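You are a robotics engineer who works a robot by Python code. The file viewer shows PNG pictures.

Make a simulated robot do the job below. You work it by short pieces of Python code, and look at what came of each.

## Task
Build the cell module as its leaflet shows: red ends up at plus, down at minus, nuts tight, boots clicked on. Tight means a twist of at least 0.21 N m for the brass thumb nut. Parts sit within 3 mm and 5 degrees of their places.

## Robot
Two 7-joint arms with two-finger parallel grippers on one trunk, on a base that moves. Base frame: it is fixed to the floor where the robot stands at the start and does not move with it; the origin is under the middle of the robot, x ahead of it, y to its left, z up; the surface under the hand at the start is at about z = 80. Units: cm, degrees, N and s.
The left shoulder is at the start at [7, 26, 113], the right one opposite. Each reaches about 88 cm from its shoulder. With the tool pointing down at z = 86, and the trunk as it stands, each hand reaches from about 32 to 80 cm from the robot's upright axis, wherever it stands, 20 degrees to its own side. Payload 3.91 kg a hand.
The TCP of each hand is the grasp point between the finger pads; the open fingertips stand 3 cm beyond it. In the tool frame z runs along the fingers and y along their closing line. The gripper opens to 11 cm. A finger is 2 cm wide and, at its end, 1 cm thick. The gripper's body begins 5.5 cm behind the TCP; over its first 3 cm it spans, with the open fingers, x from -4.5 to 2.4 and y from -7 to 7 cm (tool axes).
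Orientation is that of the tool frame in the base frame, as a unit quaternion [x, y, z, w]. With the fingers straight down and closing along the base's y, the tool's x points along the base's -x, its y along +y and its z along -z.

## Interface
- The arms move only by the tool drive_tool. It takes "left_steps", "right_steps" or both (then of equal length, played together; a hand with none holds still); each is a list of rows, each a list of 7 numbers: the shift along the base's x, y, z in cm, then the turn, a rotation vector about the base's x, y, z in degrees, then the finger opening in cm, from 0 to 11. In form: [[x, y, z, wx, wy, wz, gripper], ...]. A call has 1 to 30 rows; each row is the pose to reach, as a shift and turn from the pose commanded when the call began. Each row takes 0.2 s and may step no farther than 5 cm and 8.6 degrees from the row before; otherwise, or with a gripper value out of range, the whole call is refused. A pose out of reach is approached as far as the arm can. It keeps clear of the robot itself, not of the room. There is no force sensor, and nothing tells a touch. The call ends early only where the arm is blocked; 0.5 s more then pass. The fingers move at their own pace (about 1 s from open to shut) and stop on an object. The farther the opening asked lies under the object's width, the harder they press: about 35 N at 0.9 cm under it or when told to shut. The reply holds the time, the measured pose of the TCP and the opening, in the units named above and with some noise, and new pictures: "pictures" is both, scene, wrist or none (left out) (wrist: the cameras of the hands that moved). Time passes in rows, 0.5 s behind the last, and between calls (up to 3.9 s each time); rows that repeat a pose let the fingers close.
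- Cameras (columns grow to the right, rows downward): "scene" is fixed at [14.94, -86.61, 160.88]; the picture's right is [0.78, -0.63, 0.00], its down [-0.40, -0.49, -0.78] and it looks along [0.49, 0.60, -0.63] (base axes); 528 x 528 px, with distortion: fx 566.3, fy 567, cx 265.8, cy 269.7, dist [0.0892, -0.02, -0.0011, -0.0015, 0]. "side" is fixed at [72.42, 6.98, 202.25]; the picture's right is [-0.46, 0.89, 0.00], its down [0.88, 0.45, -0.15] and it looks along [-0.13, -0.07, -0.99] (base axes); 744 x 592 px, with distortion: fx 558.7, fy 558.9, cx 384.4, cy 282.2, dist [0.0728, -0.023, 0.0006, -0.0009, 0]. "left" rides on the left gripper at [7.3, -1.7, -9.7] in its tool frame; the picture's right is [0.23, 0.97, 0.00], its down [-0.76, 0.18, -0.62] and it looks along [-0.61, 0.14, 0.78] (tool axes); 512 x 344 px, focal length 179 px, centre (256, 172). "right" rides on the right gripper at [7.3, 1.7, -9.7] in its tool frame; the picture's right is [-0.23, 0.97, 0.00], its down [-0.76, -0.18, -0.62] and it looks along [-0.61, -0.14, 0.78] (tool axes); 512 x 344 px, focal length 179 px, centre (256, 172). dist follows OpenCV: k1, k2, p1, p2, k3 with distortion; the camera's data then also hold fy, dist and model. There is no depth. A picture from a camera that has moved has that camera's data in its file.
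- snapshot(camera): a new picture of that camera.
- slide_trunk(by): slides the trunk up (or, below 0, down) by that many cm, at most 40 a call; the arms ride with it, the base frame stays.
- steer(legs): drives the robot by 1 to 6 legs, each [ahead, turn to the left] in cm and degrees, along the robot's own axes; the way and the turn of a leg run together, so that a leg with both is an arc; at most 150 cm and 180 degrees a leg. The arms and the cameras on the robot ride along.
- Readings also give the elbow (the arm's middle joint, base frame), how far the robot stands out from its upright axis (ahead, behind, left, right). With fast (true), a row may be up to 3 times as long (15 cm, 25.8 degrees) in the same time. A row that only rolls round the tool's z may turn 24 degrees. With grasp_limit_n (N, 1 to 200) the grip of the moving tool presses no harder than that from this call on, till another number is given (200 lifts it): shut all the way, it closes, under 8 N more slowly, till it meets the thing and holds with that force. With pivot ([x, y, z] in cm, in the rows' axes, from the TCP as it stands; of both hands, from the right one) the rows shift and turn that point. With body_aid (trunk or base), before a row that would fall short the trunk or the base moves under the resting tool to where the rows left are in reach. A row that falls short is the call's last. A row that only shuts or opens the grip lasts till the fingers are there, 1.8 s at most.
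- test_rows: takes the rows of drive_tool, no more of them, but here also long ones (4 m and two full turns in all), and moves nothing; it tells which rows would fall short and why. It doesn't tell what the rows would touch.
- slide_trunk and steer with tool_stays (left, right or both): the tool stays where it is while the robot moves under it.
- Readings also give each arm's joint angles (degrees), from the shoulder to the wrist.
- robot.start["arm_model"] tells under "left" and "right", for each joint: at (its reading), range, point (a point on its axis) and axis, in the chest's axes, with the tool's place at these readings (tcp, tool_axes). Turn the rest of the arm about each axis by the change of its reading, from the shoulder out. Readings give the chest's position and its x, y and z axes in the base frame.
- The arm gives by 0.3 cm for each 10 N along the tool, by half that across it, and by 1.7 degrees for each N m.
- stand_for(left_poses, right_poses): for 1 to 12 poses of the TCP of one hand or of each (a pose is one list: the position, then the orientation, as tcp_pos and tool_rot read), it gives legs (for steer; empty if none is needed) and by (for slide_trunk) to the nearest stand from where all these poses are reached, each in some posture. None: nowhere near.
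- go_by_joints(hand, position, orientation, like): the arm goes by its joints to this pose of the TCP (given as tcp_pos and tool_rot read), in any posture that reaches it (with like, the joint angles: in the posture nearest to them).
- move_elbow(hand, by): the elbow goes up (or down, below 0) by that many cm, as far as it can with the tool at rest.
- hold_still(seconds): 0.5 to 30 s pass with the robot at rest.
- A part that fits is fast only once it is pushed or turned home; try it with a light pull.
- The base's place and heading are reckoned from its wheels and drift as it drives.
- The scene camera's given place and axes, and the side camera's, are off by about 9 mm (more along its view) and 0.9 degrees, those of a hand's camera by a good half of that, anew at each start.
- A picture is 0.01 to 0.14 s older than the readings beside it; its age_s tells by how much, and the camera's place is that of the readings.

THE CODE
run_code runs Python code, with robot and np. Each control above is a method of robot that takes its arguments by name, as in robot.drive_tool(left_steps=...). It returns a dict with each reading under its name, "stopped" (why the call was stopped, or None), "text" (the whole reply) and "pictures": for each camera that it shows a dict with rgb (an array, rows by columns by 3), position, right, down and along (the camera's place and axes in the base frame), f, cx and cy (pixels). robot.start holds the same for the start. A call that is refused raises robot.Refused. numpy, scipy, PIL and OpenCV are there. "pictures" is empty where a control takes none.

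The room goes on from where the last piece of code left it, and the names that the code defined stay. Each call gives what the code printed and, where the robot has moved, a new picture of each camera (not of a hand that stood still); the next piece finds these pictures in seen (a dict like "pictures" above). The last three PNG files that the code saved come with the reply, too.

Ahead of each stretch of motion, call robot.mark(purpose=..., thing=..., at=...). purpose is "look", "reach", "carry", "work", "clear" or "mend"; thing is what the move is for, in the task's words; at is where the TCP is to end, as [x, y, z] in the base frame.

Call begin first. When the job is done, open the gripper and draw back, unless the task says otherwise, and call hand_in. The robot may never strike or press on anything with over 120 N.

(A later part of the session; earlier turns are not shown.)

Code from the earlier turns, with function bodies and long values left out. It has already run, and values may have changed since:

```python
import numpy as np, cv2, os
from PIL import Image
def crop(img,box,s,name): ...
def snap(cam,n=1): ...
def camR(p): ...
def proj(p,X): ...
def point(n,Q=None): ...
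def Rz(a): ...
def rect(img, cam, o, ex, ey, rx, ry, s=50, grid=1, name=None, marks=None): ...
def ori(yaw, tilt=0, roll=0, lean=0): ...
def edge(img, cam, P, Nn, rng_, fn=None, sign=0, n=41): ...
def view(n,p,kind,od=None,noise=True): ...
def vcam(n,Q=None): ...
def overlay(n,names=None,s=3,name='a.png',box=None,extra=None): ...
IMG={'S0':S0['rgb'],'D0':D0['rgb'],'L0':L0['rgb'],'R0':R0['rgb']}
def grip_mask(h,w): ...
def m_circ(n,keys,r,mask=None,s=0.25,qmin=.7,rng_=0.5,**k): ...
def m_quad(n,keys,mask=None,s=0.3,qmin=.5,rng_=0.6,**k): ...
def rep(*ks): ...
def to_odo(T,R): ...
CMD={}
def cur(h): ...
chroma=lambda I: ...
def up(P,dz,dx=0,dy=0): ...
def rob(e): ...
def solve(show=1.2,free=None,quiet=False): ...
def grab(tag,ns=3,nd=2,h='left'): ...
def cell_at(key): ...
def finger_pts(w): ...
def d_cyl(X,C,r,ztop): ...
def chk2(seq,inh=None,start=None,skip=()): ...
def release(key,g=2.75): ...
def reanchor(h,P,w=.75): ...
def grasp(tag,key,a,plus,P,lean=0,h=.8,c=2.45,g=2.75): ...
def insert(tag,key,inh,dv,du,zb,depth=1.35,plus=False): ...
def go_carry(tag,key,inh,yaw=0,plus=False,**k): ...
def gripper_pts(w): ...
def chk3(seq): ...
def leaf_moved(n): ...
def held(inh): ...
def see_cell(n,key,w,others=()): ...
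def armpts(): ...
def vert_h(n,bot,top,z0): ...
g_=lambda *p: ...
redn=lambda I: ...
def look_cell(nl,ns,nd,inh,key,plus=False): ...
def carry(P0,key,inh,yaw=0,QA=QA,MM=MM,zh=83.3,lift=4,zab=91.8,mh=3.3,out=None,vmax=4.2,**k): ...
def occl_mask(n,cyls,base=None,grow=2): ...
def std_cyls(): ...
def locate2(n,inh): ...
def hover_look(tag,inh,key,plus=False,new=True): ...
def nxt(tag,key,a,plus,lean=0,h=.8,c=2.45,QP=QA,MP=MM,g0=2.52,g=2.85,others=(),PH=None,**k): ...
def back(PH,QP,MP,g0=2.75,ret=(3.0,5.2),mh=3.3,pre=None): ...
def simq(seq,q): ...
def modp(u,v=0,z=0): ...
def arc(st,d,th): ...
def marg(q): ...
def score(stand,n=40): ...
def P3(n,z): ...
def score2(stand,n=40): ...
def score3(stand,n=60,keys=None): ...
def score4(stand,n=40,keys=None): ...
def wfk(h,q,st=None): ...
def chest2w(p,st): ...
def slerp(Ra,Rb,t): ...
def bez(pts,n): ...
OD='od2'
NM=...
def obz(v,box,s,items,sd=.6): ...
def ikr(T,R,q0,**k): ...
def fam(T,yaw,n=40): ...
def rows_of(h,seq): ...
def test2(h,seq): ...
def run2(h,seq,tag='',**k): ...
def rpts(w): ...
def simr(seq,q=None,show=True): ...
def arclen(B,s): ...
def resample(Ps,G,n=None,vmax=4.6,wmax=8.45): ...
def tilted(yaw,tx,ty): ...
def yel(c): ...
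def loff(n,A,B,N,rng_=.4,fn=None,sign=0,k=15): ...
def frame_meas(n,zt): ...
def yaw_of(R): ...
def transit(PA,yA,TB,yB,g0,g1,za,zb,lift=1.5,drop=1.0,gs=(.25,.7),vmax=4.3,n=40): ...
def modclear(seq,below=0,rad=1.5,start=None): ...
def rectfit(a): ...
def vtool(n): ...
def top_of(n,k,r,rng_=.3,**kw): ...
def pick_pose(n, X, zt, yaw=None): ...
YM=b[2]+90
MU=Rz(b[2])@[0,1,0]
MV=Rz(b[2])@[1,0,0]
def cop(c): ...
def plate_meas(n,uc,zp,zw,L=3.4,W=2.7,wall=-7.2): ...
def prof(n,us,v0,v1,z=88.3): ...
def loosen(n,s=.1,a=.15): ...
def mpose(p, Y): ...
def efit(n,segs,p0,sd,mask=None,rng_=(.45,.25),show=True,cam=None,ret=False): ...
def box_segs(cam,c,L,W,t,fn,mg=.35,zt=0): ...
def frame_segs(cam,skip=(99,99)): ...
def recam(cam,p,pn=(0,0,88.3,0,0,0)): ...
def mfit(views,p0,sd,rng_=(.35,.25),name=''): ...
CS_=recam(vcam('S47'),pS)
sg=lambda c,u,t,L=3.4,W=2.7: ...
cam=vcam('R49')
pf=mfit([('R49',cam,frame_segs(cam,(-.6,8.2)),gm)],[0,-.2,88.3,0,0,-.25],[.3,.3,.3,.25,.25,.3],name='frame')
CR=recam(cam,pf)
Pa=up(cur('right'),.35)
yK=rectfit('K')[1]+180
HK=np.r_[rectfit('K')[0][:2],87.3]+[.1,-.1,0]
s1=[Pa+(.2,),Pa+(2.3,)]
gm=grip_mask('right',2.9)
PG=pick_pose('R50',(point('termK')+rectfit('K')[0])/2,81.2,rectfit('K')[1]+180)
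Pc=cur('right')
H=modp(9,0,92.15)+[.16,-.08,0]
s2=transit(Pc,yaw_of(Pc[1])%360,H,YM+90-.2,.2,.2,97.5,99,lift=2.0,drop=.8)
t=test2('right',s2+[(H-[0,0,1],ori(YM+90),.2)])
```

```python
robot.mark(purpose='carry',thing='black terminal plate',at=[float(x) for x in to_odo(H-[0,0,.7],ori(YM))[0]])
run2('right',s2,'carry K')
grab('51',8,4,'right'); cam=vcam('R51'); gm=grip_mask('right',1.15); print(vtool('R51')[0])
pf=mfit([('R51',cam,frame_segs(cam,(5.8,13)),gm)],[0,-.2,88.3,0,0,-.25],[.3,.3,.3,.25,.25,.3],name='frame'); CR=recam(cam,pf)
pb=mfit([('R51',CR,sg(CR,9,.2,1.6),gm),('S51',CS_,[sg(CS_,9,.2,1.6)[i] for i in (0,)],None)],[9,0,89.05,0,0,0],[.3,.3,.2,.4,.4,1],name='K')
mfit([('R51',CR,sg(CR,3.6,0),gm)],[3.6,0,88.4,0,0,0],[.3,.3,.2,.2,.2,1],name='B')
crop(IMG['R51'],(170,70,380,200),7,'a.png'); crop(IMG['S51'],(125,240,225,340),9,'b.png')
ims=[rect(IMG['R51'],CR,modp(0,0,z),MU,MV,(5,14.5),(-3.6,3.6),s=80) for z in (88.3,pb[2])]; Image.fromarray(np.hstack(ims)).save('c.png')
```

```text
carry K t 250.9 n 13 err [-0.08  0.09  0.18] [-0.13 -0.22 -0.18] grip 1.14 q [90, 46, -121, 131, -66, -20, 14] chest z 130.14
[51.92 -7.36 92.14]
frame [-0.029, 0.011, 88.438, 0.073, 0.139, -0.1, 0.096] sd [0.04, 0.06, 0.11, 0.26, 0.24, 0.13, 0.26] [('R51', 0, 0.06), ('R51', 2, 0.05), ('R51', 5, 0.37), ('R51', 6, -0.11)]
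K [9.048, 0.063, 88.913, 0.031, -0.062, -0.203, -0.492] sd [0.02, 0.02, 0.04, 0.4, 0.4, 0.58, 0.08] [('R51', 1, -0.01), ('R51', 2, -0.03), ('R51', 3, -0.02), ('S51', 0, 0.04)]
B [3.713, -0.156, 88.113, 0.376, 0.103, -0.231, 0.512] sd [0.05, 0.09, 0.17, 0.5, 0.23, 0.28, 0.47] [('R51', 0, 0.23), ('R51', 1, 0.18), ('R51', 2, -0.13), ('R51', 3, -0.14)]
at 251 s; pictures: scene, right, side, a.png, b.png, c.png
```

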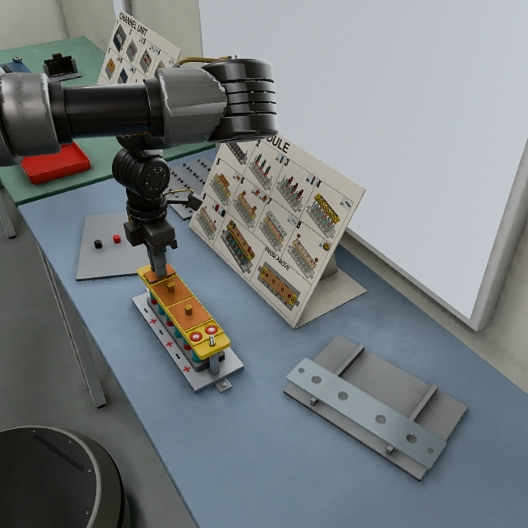

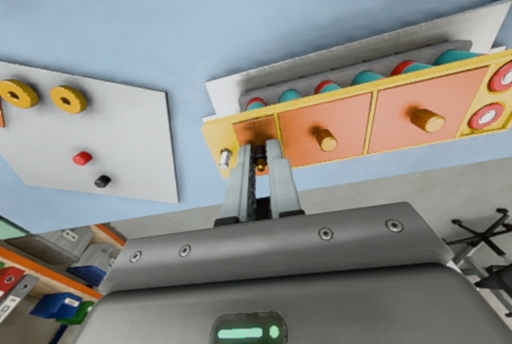

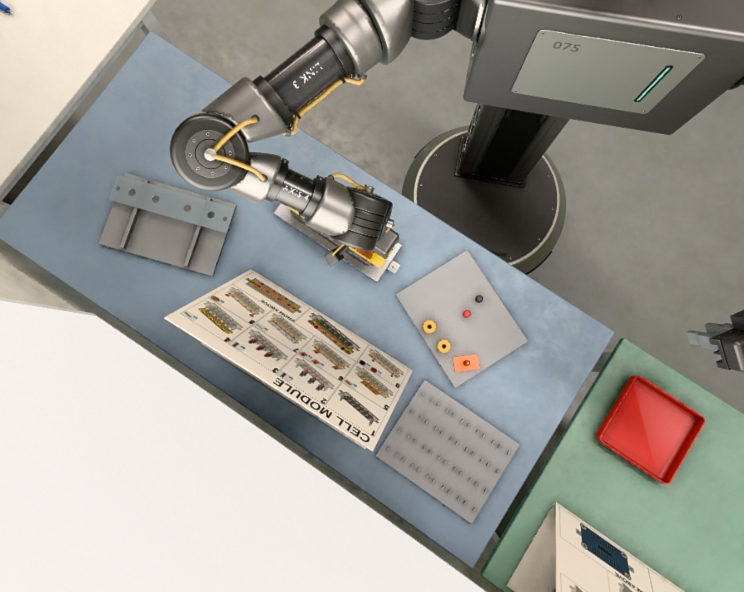

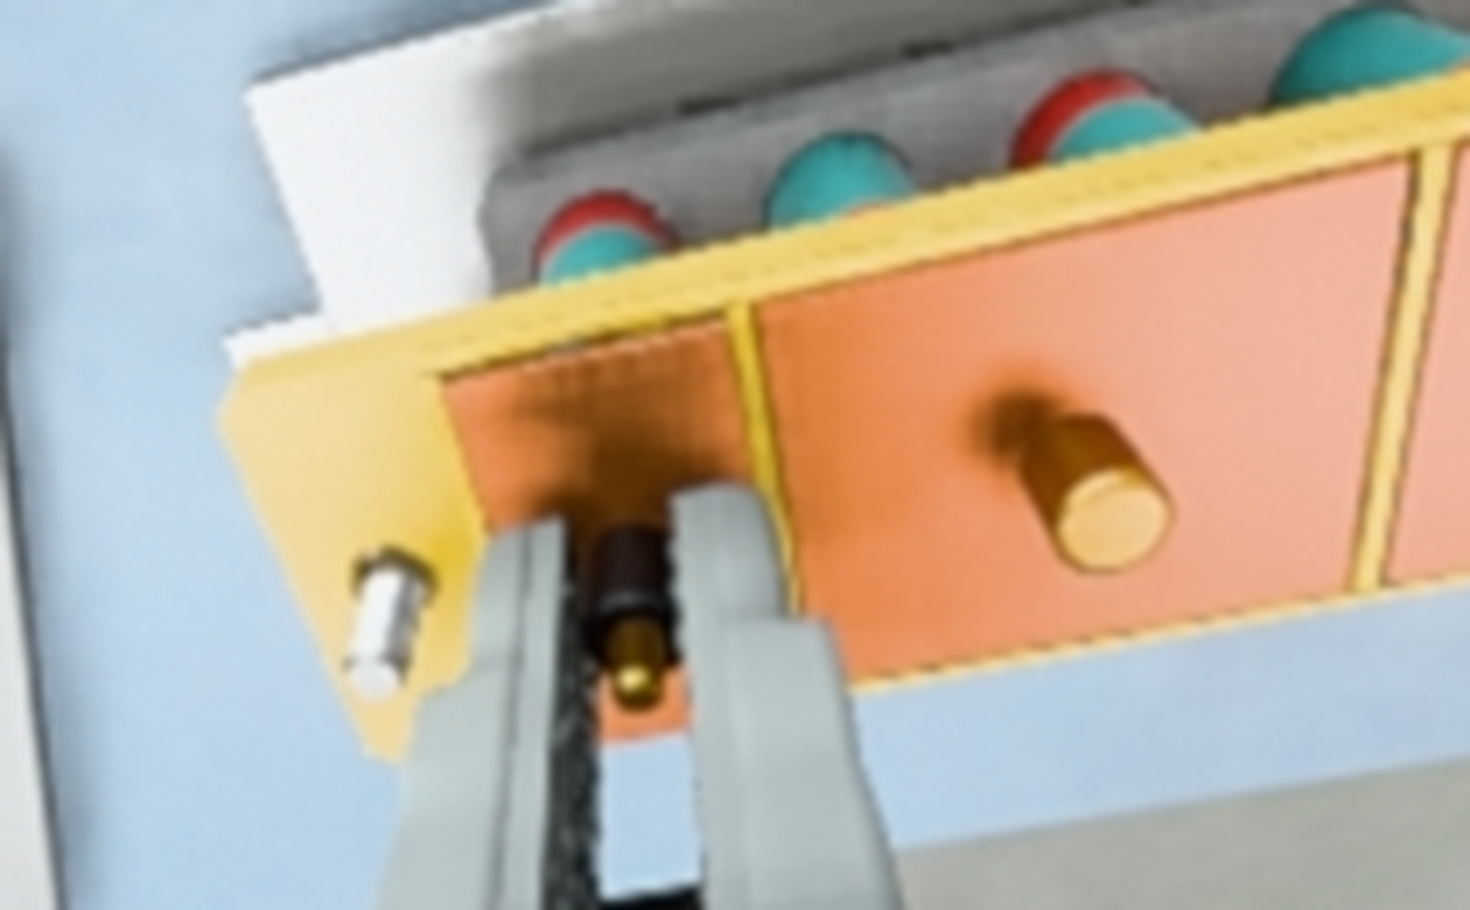

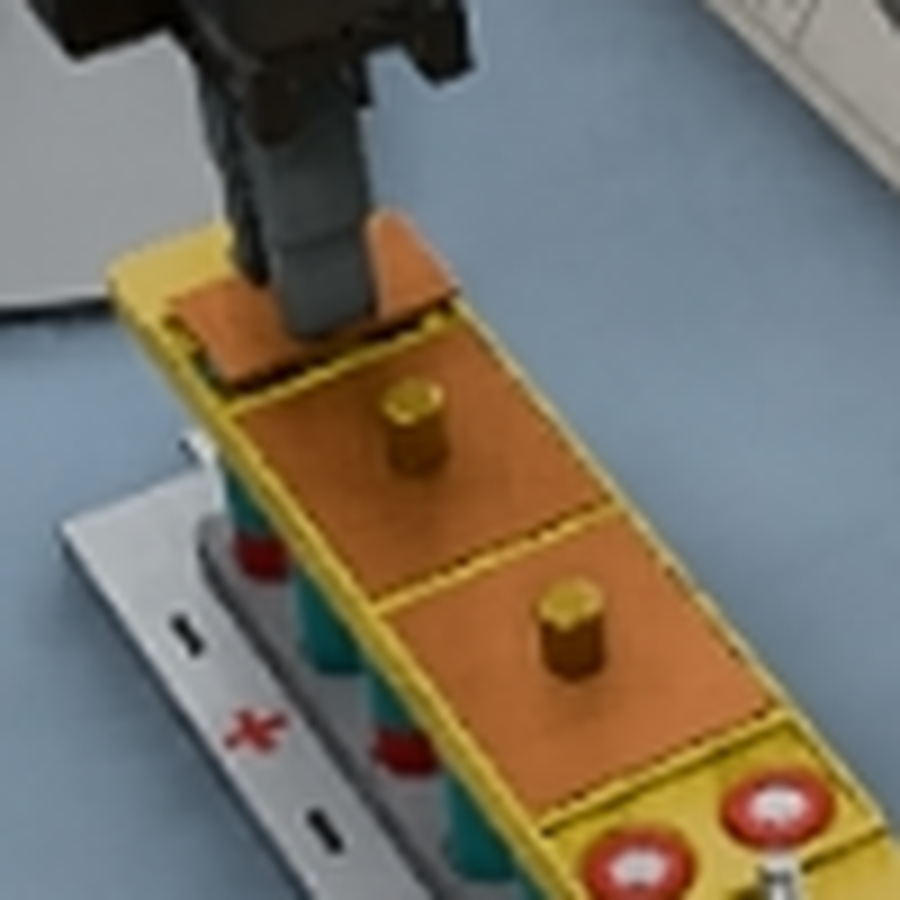

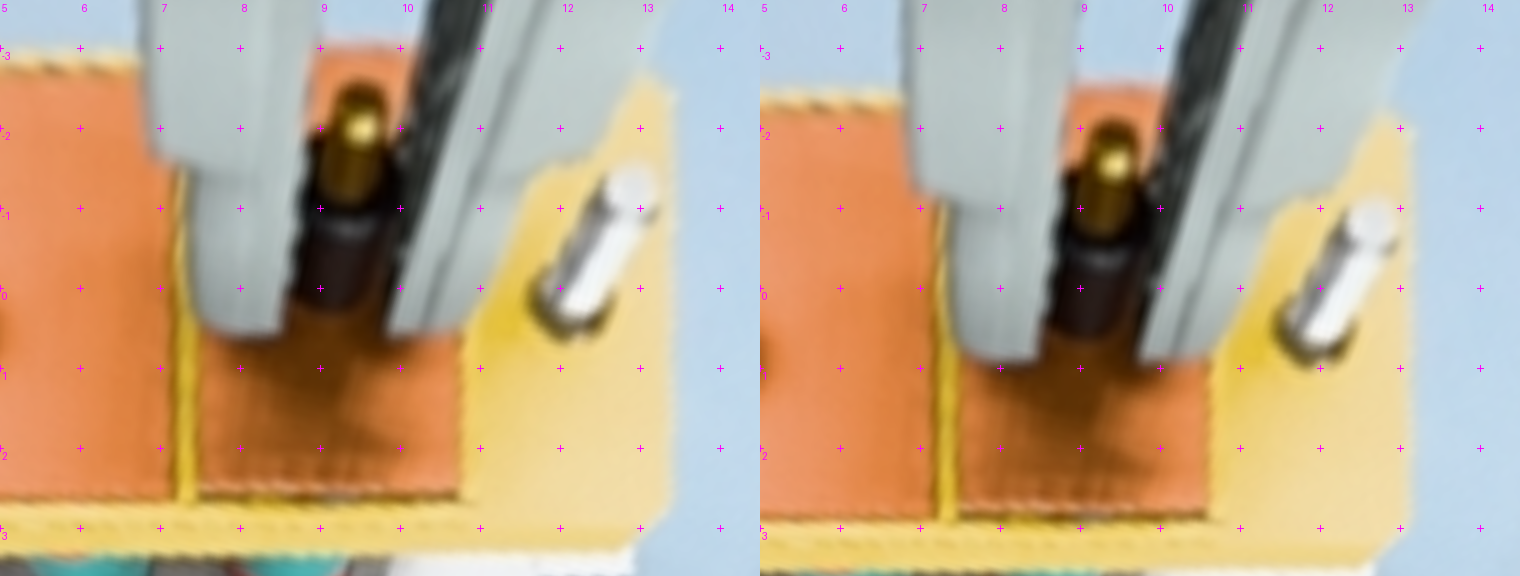

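```python
def shift_segs(S,du,dv,dz): return [(np.array(A)+[du,dv,dz],np.array(B_)+[du,dv,dz],N,fn,s) for A,B_,N,fn,s in S]
def calib_segs(n,cam,S,mask,pn=(0,0,88.3,0,0,0),rr=.25,piece=4):
    out=[]
    for A,B_,N,fn,sg_ in S:
        A,B_,N=map(lambda a:np.array(a,float),(A,B_,N)); m=max(1,int(round(np.linalg.norm(B_-A)/piece)))
        for j in range(m):
            a=A+(B_-A)*j/m; c=A+(B_-A)*(j+1)/m; Y=np.linspace(a,c,14); P=mpose(np.array(pn,float),Y); Nw=mpose(np.array(pn,float),Y+N)-P; uv=proj(cam,P)
            ok=(uv[:,0]>4)&(uv[:,0]<507)&(uv[:,1]>4)&(mask(uv)>0)&(mask(proj(cam,P+Nw*rr))>0)&(mask(proj(cam,P-Nw*rr))>0)
            if ok.sum()<8: continue
            d,st=edge(IMG[n],cam,P[ok],Nw[ok],rr,fn=fn,sign=sg_)[:2]; t=np.linspace(0,1,14)[ok]; k=np.polyfit(t,d,1)
            if np.std(d-np.polyval(k,t))>.04: continue
            out.append((a+N*k[1],c+N*(k[0]+k[1]),N,fn,sg_))
    return out
cam=vcam('R49'); gm=grip_mask('right',1.2)
pf49=mfit([('R49',cam,frame_segs(cam,(-.6,8.2)),gm)],[0,-.2,88.3,0,0,-.25],[.3,.3,.3,.25,.25,.3],name='frame49'); CR49=recam(cam,pf49)
ASM=calib_segs('R49',CR49,frame_segs(CR49,(99,99))+shift_segs(sg(CR49,-3.6,0),-3.6,0,.1)+shift_segs(sg(CR49,3.6,0),3.66,.03,.1),gm)
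print(len(ASM))
def not_near(S,u0,u1): return [s for s in S if not (s[0][1]<-2.5 and s[1][1]<-2.5 and max(s[0][0],s[1][0])>u0 and min(s[0][0],s[1][0])<u1)]
cam=vcam('R51'); gm=grip_mask('right',1.15)
pf=mfit([('R51',cam,not_near(ASM,6.5,12),gm)],[0,-.1,88.3,0,0,-.2],[.3,.3,.3,.25,.25,.3],name='asm'); CR=recam(cam,pf)
Sk=sg(CR,9,.2,1.6); Sk[0]=([-.05,-2.7,0],[.7,-2.7,0],[0,-1,0],cop,-1)
pb=mfit([('R51',CR,Sk[:1],None),('R51',CR,Sk[1:],gm),('S51',CS_,[sg(CS_,9,.2,1.6)[i] for i in (0,)],None)],[9,0,89.05,0,0,0],[.3,.3,.2,.4,.4,1],name='K')
print('cam',(CR['position']-modp(0,0,0))@np.c_[MU,MV,[0,0,1]],(CR49['position']-modp(0,0,0))@np.c_[MU,MV,[0,0,1]])
def vt(c):
    t=vcam('Rt'); R=camR(c).T@camR(t); T=c['position']-R@t['position']+R@[0,0,3.0]; return np.round((T-modp(0,0,0))@np.c_[MU,MV,[0,0,1]],3), round(yaw_of(R)%360-YM,2)
print('tip',vt(CR),vt(CR49))
```

```text
frame49 [0.03, -0.125, 88.304, -0.019, -0.07, -0.075, 0.576] sd [0.04, 0.01, 0.02, 0.19, 0.15, 0.11, 0.12] [('R49', 0, 0.4), ('R49', 1, -0.02), ('R49', 2, -0.11), ('R49', 3, 0.01), ('R49', 4, 0.08), ('R49', 5, 0.08), ('R49', 6, -0.0), ('R49', 7, -0.09), ('R49', 8, 0.09)]
25
asm [0.014, -0.197, 88.059, -0.229, 0.234, -0.193, 0.359] sd [0.01, 0.01, 0.02, 0.19, 0.1, 0.05, 0.08] [('R51', 0, -0.14), ('R51', 1, -0.13), ('R51', 2, -0.05), ('R51', 4, 0.42), ('R51', 5, 0.04), ('R51', 6, -0.0), ('R51', 7, 0.04), ('R51', 8, 0.0), ('R51', 9, -0.02), ('R51', 12, 0.1), ('R51', 13, 0.1), ('R51', 14, 0.15), ('R51', 15, -0.3), ('R51', 16, -0.07), ('R51', 17, 0.09), ('R51', 18, 0.22), ('R51', 19, 0.18), ('R51', 20, -0.12), ('R51', 21, -0.02), ('R51', 22, -0.29)]
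K [9.037, 0.132, 89.027, 0.145, -0.054, -0.191, -0.098] sd [0.02, 0.02, 0.03, 0.34, 0.4, 0.59, 0.07] [('R51', 0, 0.02), ('R51', 0, -0.0), ('R51', 1, -0.06), ('R51', 2, -0.04), ('S51', 0, -0.01)]
cam [  7.55   8.08 102.05] [  2.15   7.95 101.33]
tip (array([ 9.04,  0.16, 89.35]), np.float64(89.9)) (array([ 3.64,  0.07, 88.6 ]), np.float64(90.35))
at 251 s; pictures: none, as the robot has not moved
```

```python
Pc=cur('right'); Pa=(Pc[0]-.135*MV-.08*MU,Rz(.15)@Pc[1])
run2('right',[up(Pa,dz)+(.2,) for dz in (-.12,-.35,-.6,-.85,-1.05)],'set K')
grab('52',8,4,'right'); cam=vcam('R52')
pf=mfit([('R52',cam,not_near(ASM,6.5,12),gm)],[0,-.1,88.3,0,0,-.2],[.3,.3,.3,.25,.25,.3],name='asm'); CR=recam(cam,pf); print('tip',vt(CR))
crop(IMG['R52'],(170,70,380,200),7,'a.png'); crop(IMG['S52'],(125,240,225,340),9,'b.png')
```

```text
set K t 252.1 n 5 err [-0.13  0.16  0.69] [-0.47 -0.2  -0.22] grip 1.14 q [89, 46, -121, 131, -66, -20, 14] chest z 130.04
asm [-0.094, -0.182, 88.086, -0.216, 0.181, -0.278, 0.341] sd [0.01, 0.01, 0.02, 0.18, 0.09, 0.05, 0.09] [('R52', 0, -0.14), ('R52', 1, -0.16), ('R52', 2, -0.1), ('R52', 5, 0.16), ('R52', 6, -0.01), ('R52', 7, -0.03), ('R52', 8, -0.06), ('R52', 9, -0.07), ('R52', 12, 0.11), ('R52', 13, 0.17), ('R52', 14, 0.16), ('R52', 15, -0.2), ('R52', 16, -0.08), ('R52', 17, 0.16), ('R52', 18, 0.25), ('R52', 19, 0.27), ('R52', 20, -0.12), ('R52', 21, -0.03), ('R52', 22, -0.35)]
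tip (array([ 8.93, -0.04, 88.92]), np.float64(90.0))
at 252 s; pictures: scene, right, side, a.png, b.png
```

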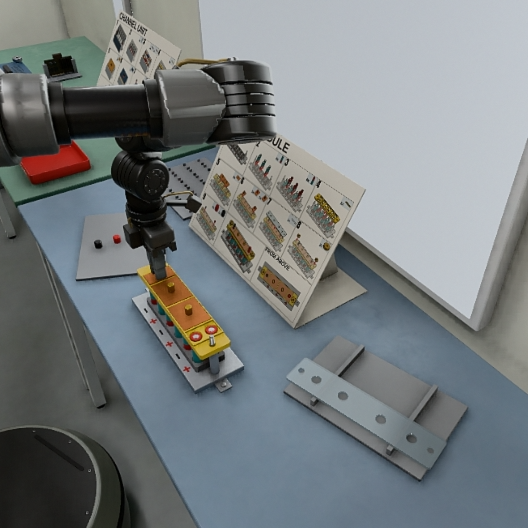

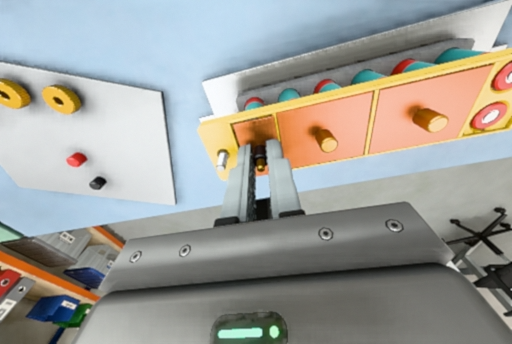

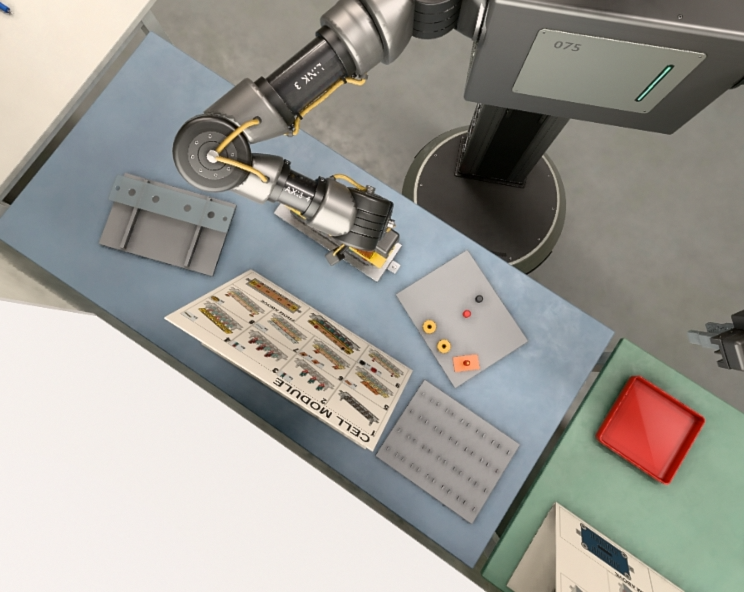

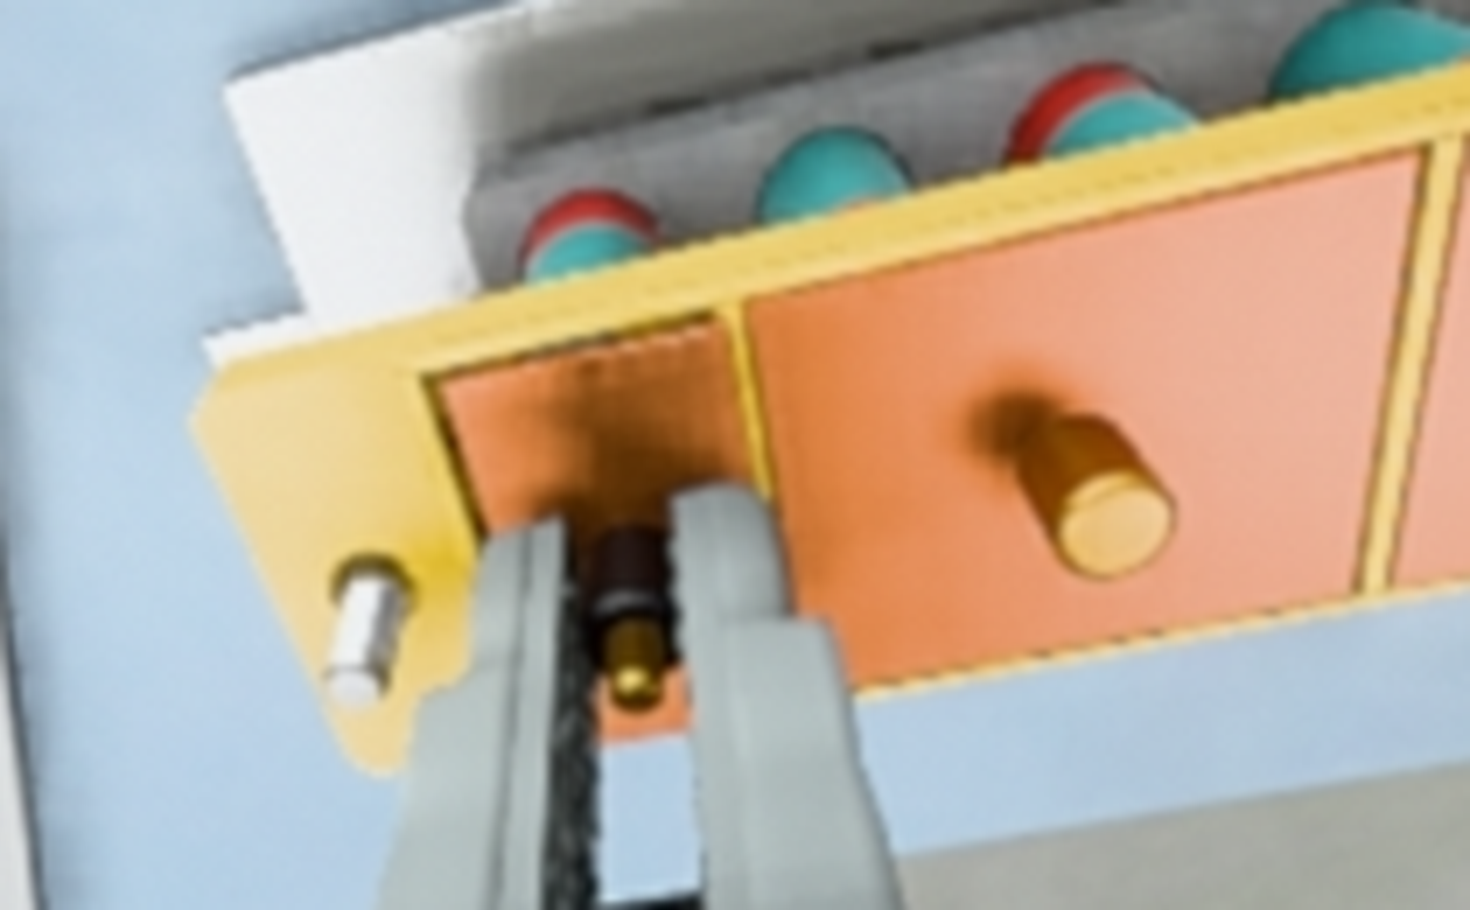

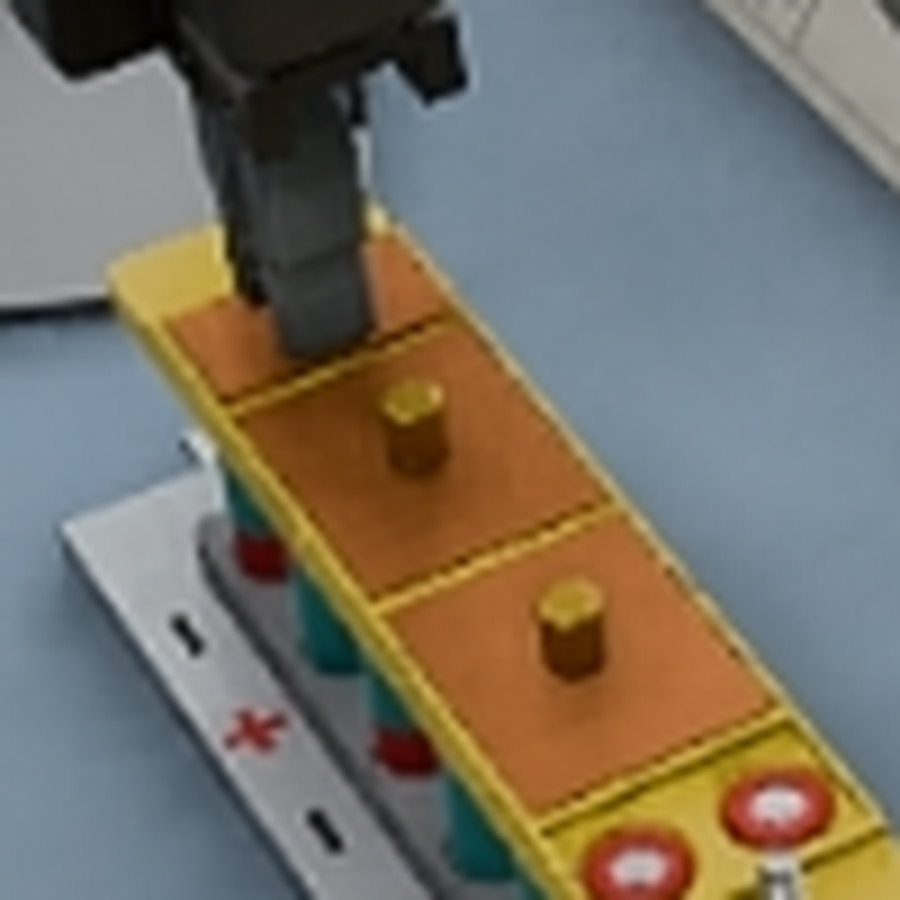

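```python
def where(n,S,mask,u=None):
    view(n,snap('right',4),'right',OD); cam=vcam(n)
    import io,contextlib
    with contextlib.redirect_stdout(io.StringIO()): pf=mfit([(n,cam,S,mask)],[0,-.15,88.2,0,0,-.2],[.3,.3,.3,.25,.25,.3])
    c=recam(cam,pf); print(n,'tip',vt(c)); return c
robot.mark(purpose='mend',thing='black terminal plate',at=[float(x) for x in CMD['right'][0]+[0,0,.72]])
Pc=cur('right'); d=.085*MU+.06*MV
run2('right',[(Pc[0]+[0,0,.45],Pc[1],.2),(Pc[0]+d+[0,0,.74],Pc[1],.2)],'ease K')
CR=where('R53',not_near(ASM,6.5,12),gm); crop(IMG['R53'],(170,70,380,200),7,'a.png')
```

```text
ease K t 253.0 n 2 err [-0.13  0.09 -0.05] [-0.11  0.01 -0.22] grip 1.14 q [89, 46, -121, 131, -66, -20, 14] chest z 130.07
R53 tip (array([ 9.02,  0.09, 89.  ]), np.float64(89.93))
at 253 s; pictures: scene, side, a.png
```

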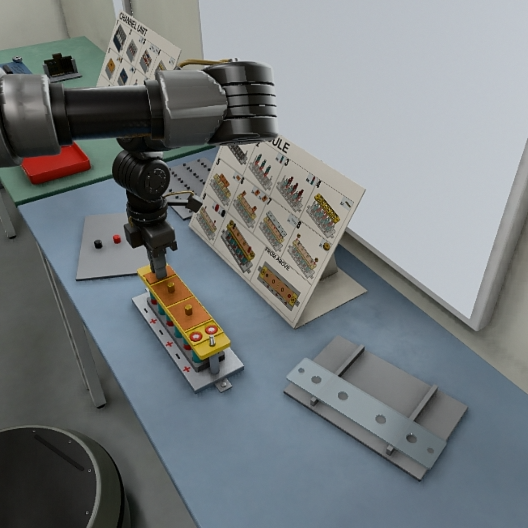

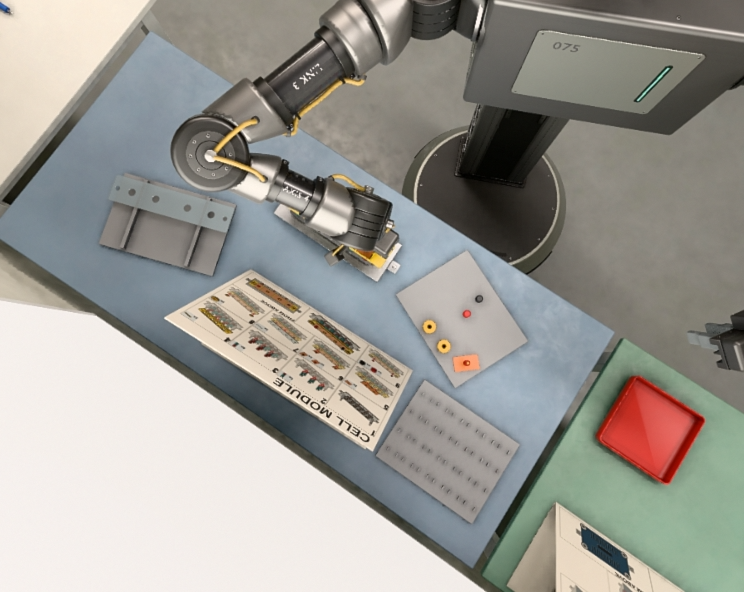

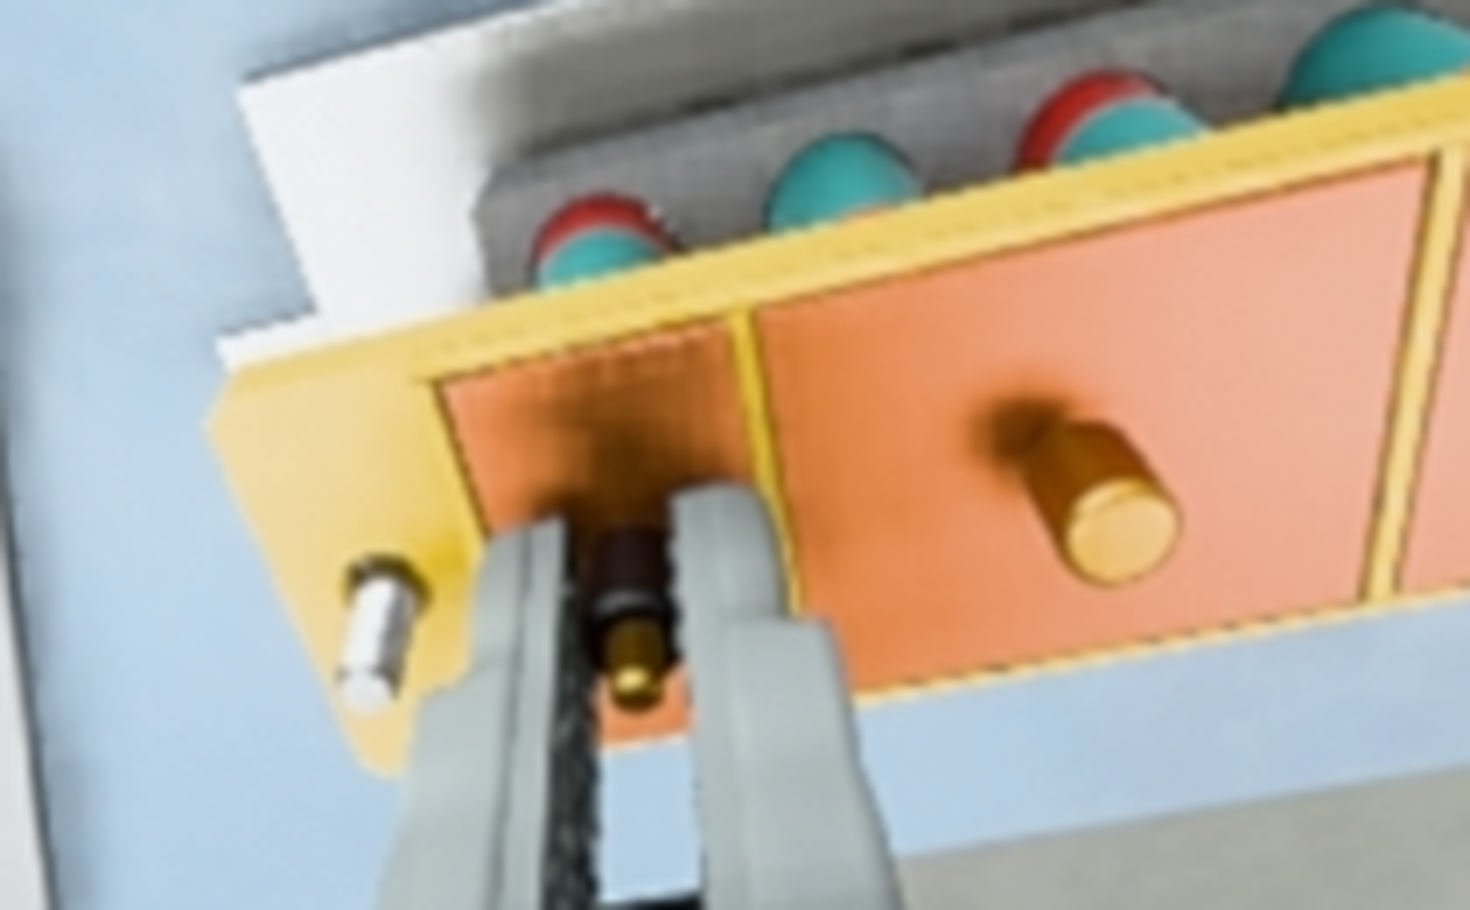

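```python
Pc=cur('right'); Pa=(Pc[0]-.015*MV,Pc[1])
robot.mark(purpose='carry',thing='black terminal plate',at=[float(x) for x in CMD['right'][0]-[0,0,.45]])
run2('right',[up(Pa,dz)+(.2,) for dz in (-.15,-.35,-.55,-.72)],'set K')
CR=where('R54',not_near(ASM,6.5,12),gm); crop(IMG['R54'],(170,70,380,200),7,'a.png'); view('S54',snap('scene',6),'scene'); crop(IMG['S54'],(125,240,225,340),9,'b.png')
```

```text
set K t 253.9 n 4 err [-0.21  0.16  0.44] [-0.01 -0.11 -0.1 ] grip 1.14 q [89, 46, -121, 130, -66, -21, 14] chest z 130.19
R54 tip (array([ 9.08,  0.05, 88.69]), np.float64(90.01))
at 254 s; pictures: scene, right, side, a.png, b.png
```

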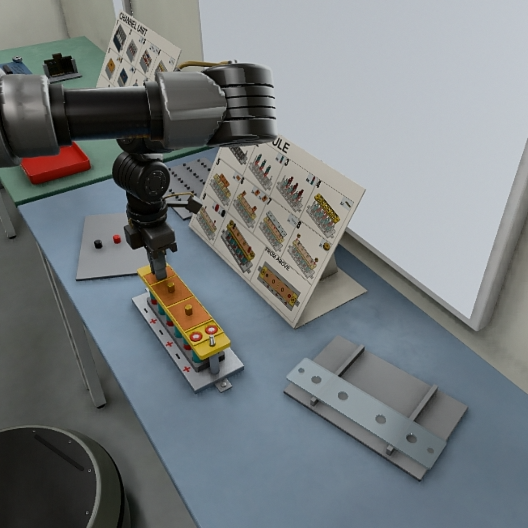

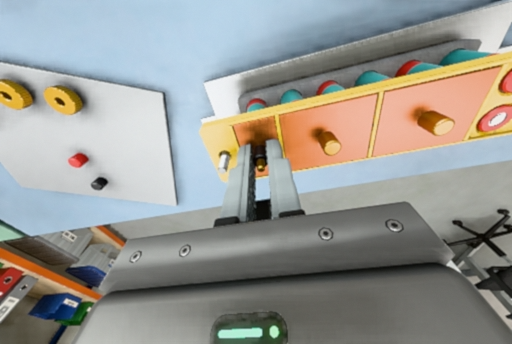

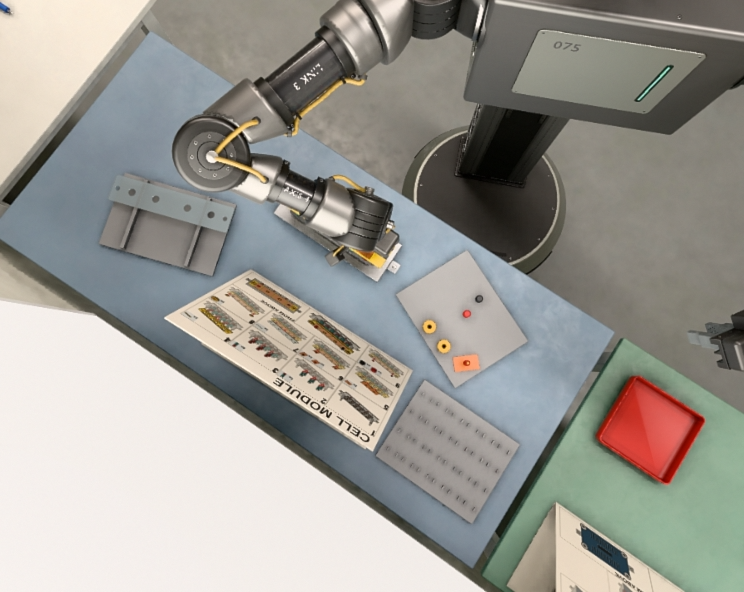

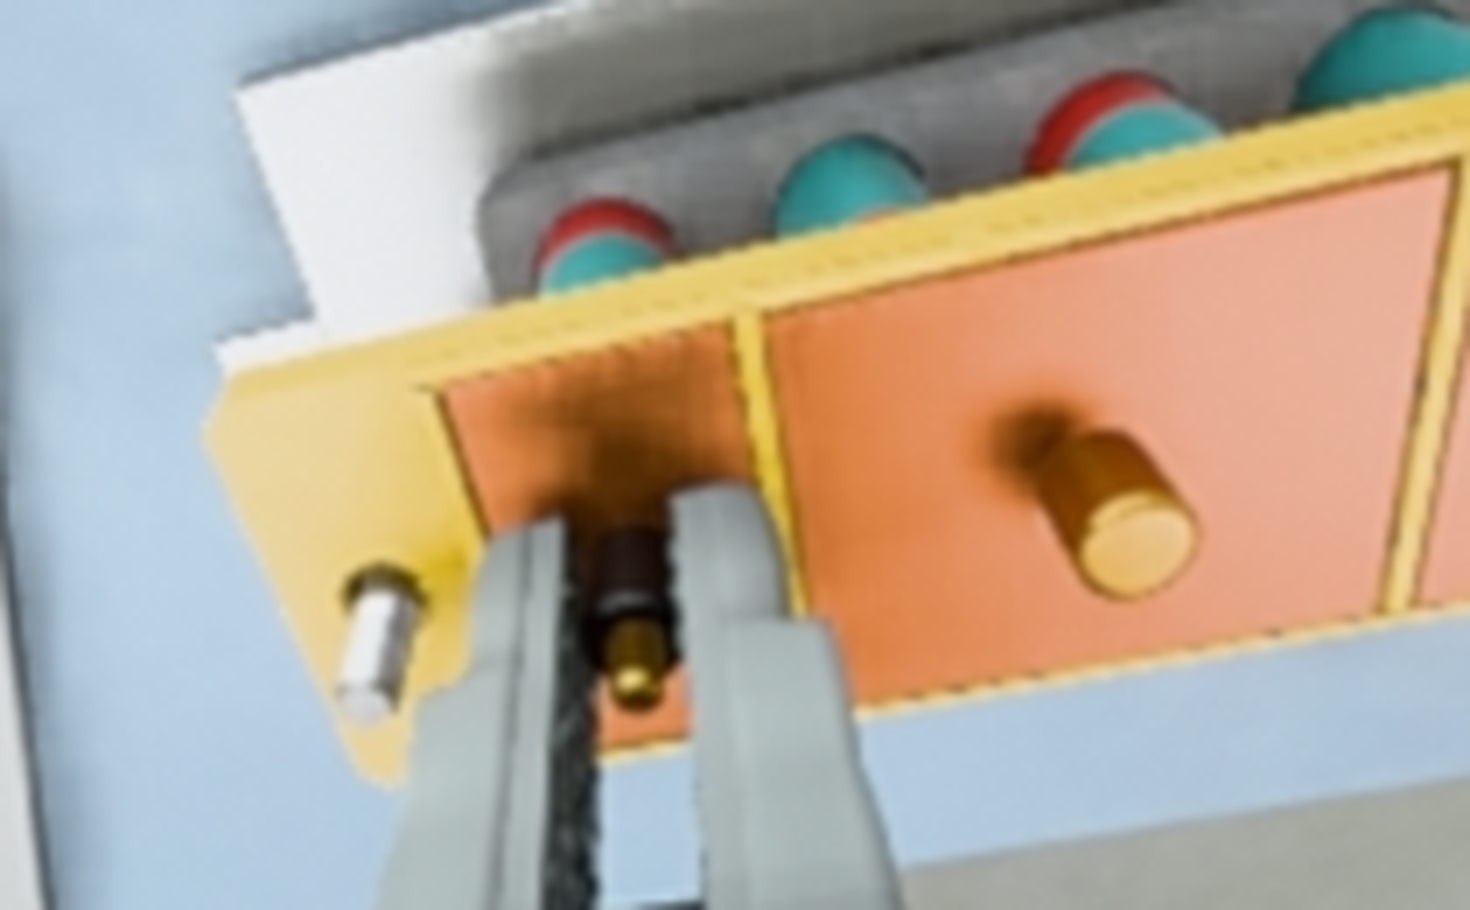

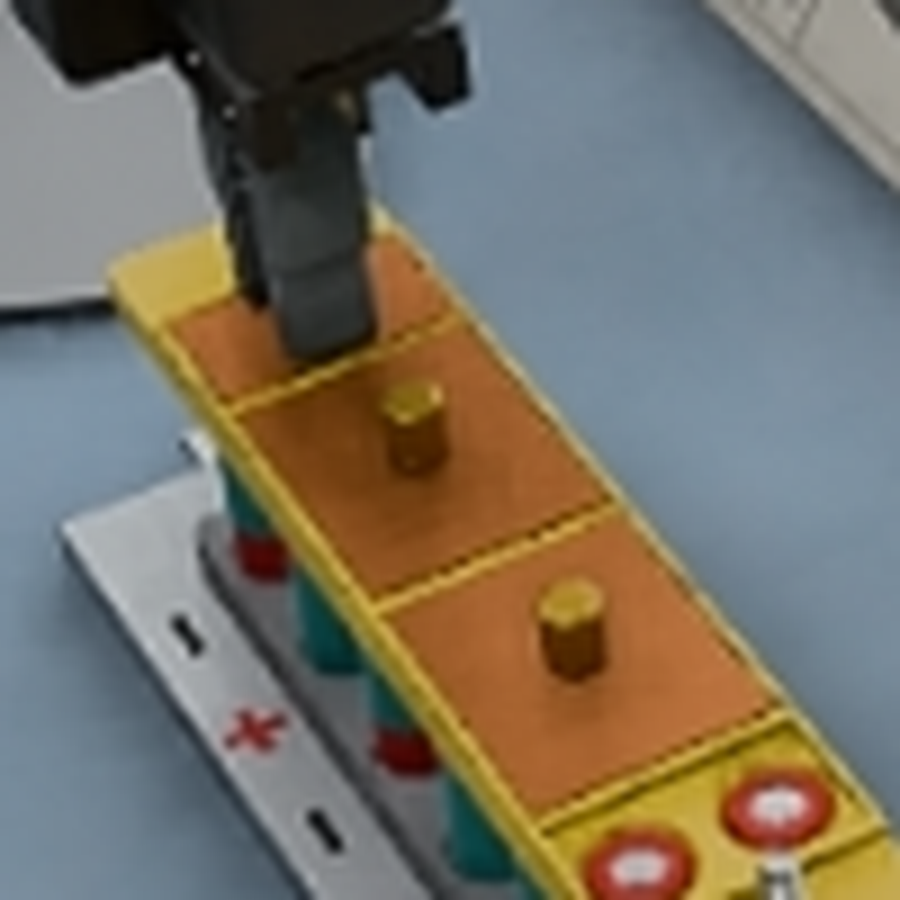

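```python
Pa=up(cur('right'),.38); yR=rectfit('R')[1]; HR=np.r_[rectfit('R')[0][:2],87.3]+[.05,-.02,0]
s1=[Pa+(.2,),Pa+(2.1,)]
s2=transit(Pa,yaw_of(Pa[1])%360,HR,yR,2.1,2.8,98.5,94,lift=3.0,gs=(.3,.8))
print(len(s2)); modclear(s2,rad=2.1,start=Pa); simr(s2); t=test2('right',s1+s2+[(HR-[0,0,3.2],ori(yR),2.8)]); print(t); assert 'every row' in t
print(np.round([s[0] for s in s2],1))
robot.mark(purpose='clear',thing='black terminal plate',at=[float(x) for x in to_odo(*Pa)[0]])
run2('right',s1,'open K')
robot.mark(purpose='reach',thing='red terminal plate',at=[float(x) for x in to_odo(HR-[0,0,3.1],ori(yR))[0]])
run2('right',s2,'to term R')
grab('55',8,4,'right'); loosen('R55')
overlay('R55',NM,s=2.6,name='a.png'); crop(IMG['S55'],(130,250,260,400),7,'b.png')
```

```text
12
clear [ 0.4  0.8  2.6  3.7  4.9  7.6 10.7 10.2  8.9  6.9  4.7  3.4]
q end [  83.    0. -115.   65.  -64.    3.   50.] min [  83.    0. -120.   65.  -69.  -19.   14.] max [  97.   47. -112.  134.  -64.    3.   53.] err 0.00 hand-leaf 10.5 arm-leaf 18.9 wb 28.5
every row is in reach
[[52.  -7.5 92.9]
 [52.1 -7.2 95.5]
 [53.3 -4.2 97. ]
 [54.9 -0.3 97. ]
 [56.5  3.6 96.6]
 [58.   7.4 95.9]
 [59.6 11.2 95.1]
 [61.1 15.  94.1]
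 [62.6 18.6 92.7]
 [63.7 21.3 90.7]
 [64.  22.1 88.6]
 [64.  22.1 87.3]]
open K t 254.8 n 2 err [-0.22  0.11  0.03] [-0.01 -0.11 -0.1 ] grip 2.08 q [89, 46, -121, 131, -66, -21, 14] chest z 130.03
to term R t 258.2 n 12 err [-0.15  0.09  0.06] [-0.36  0.06  0.1 ] grip 2.77 q [84, 0, -114, 67, -65, 3, 51] chest z 129.26
at 258 s; pictures: scene, right, side, a.png, b.png
```

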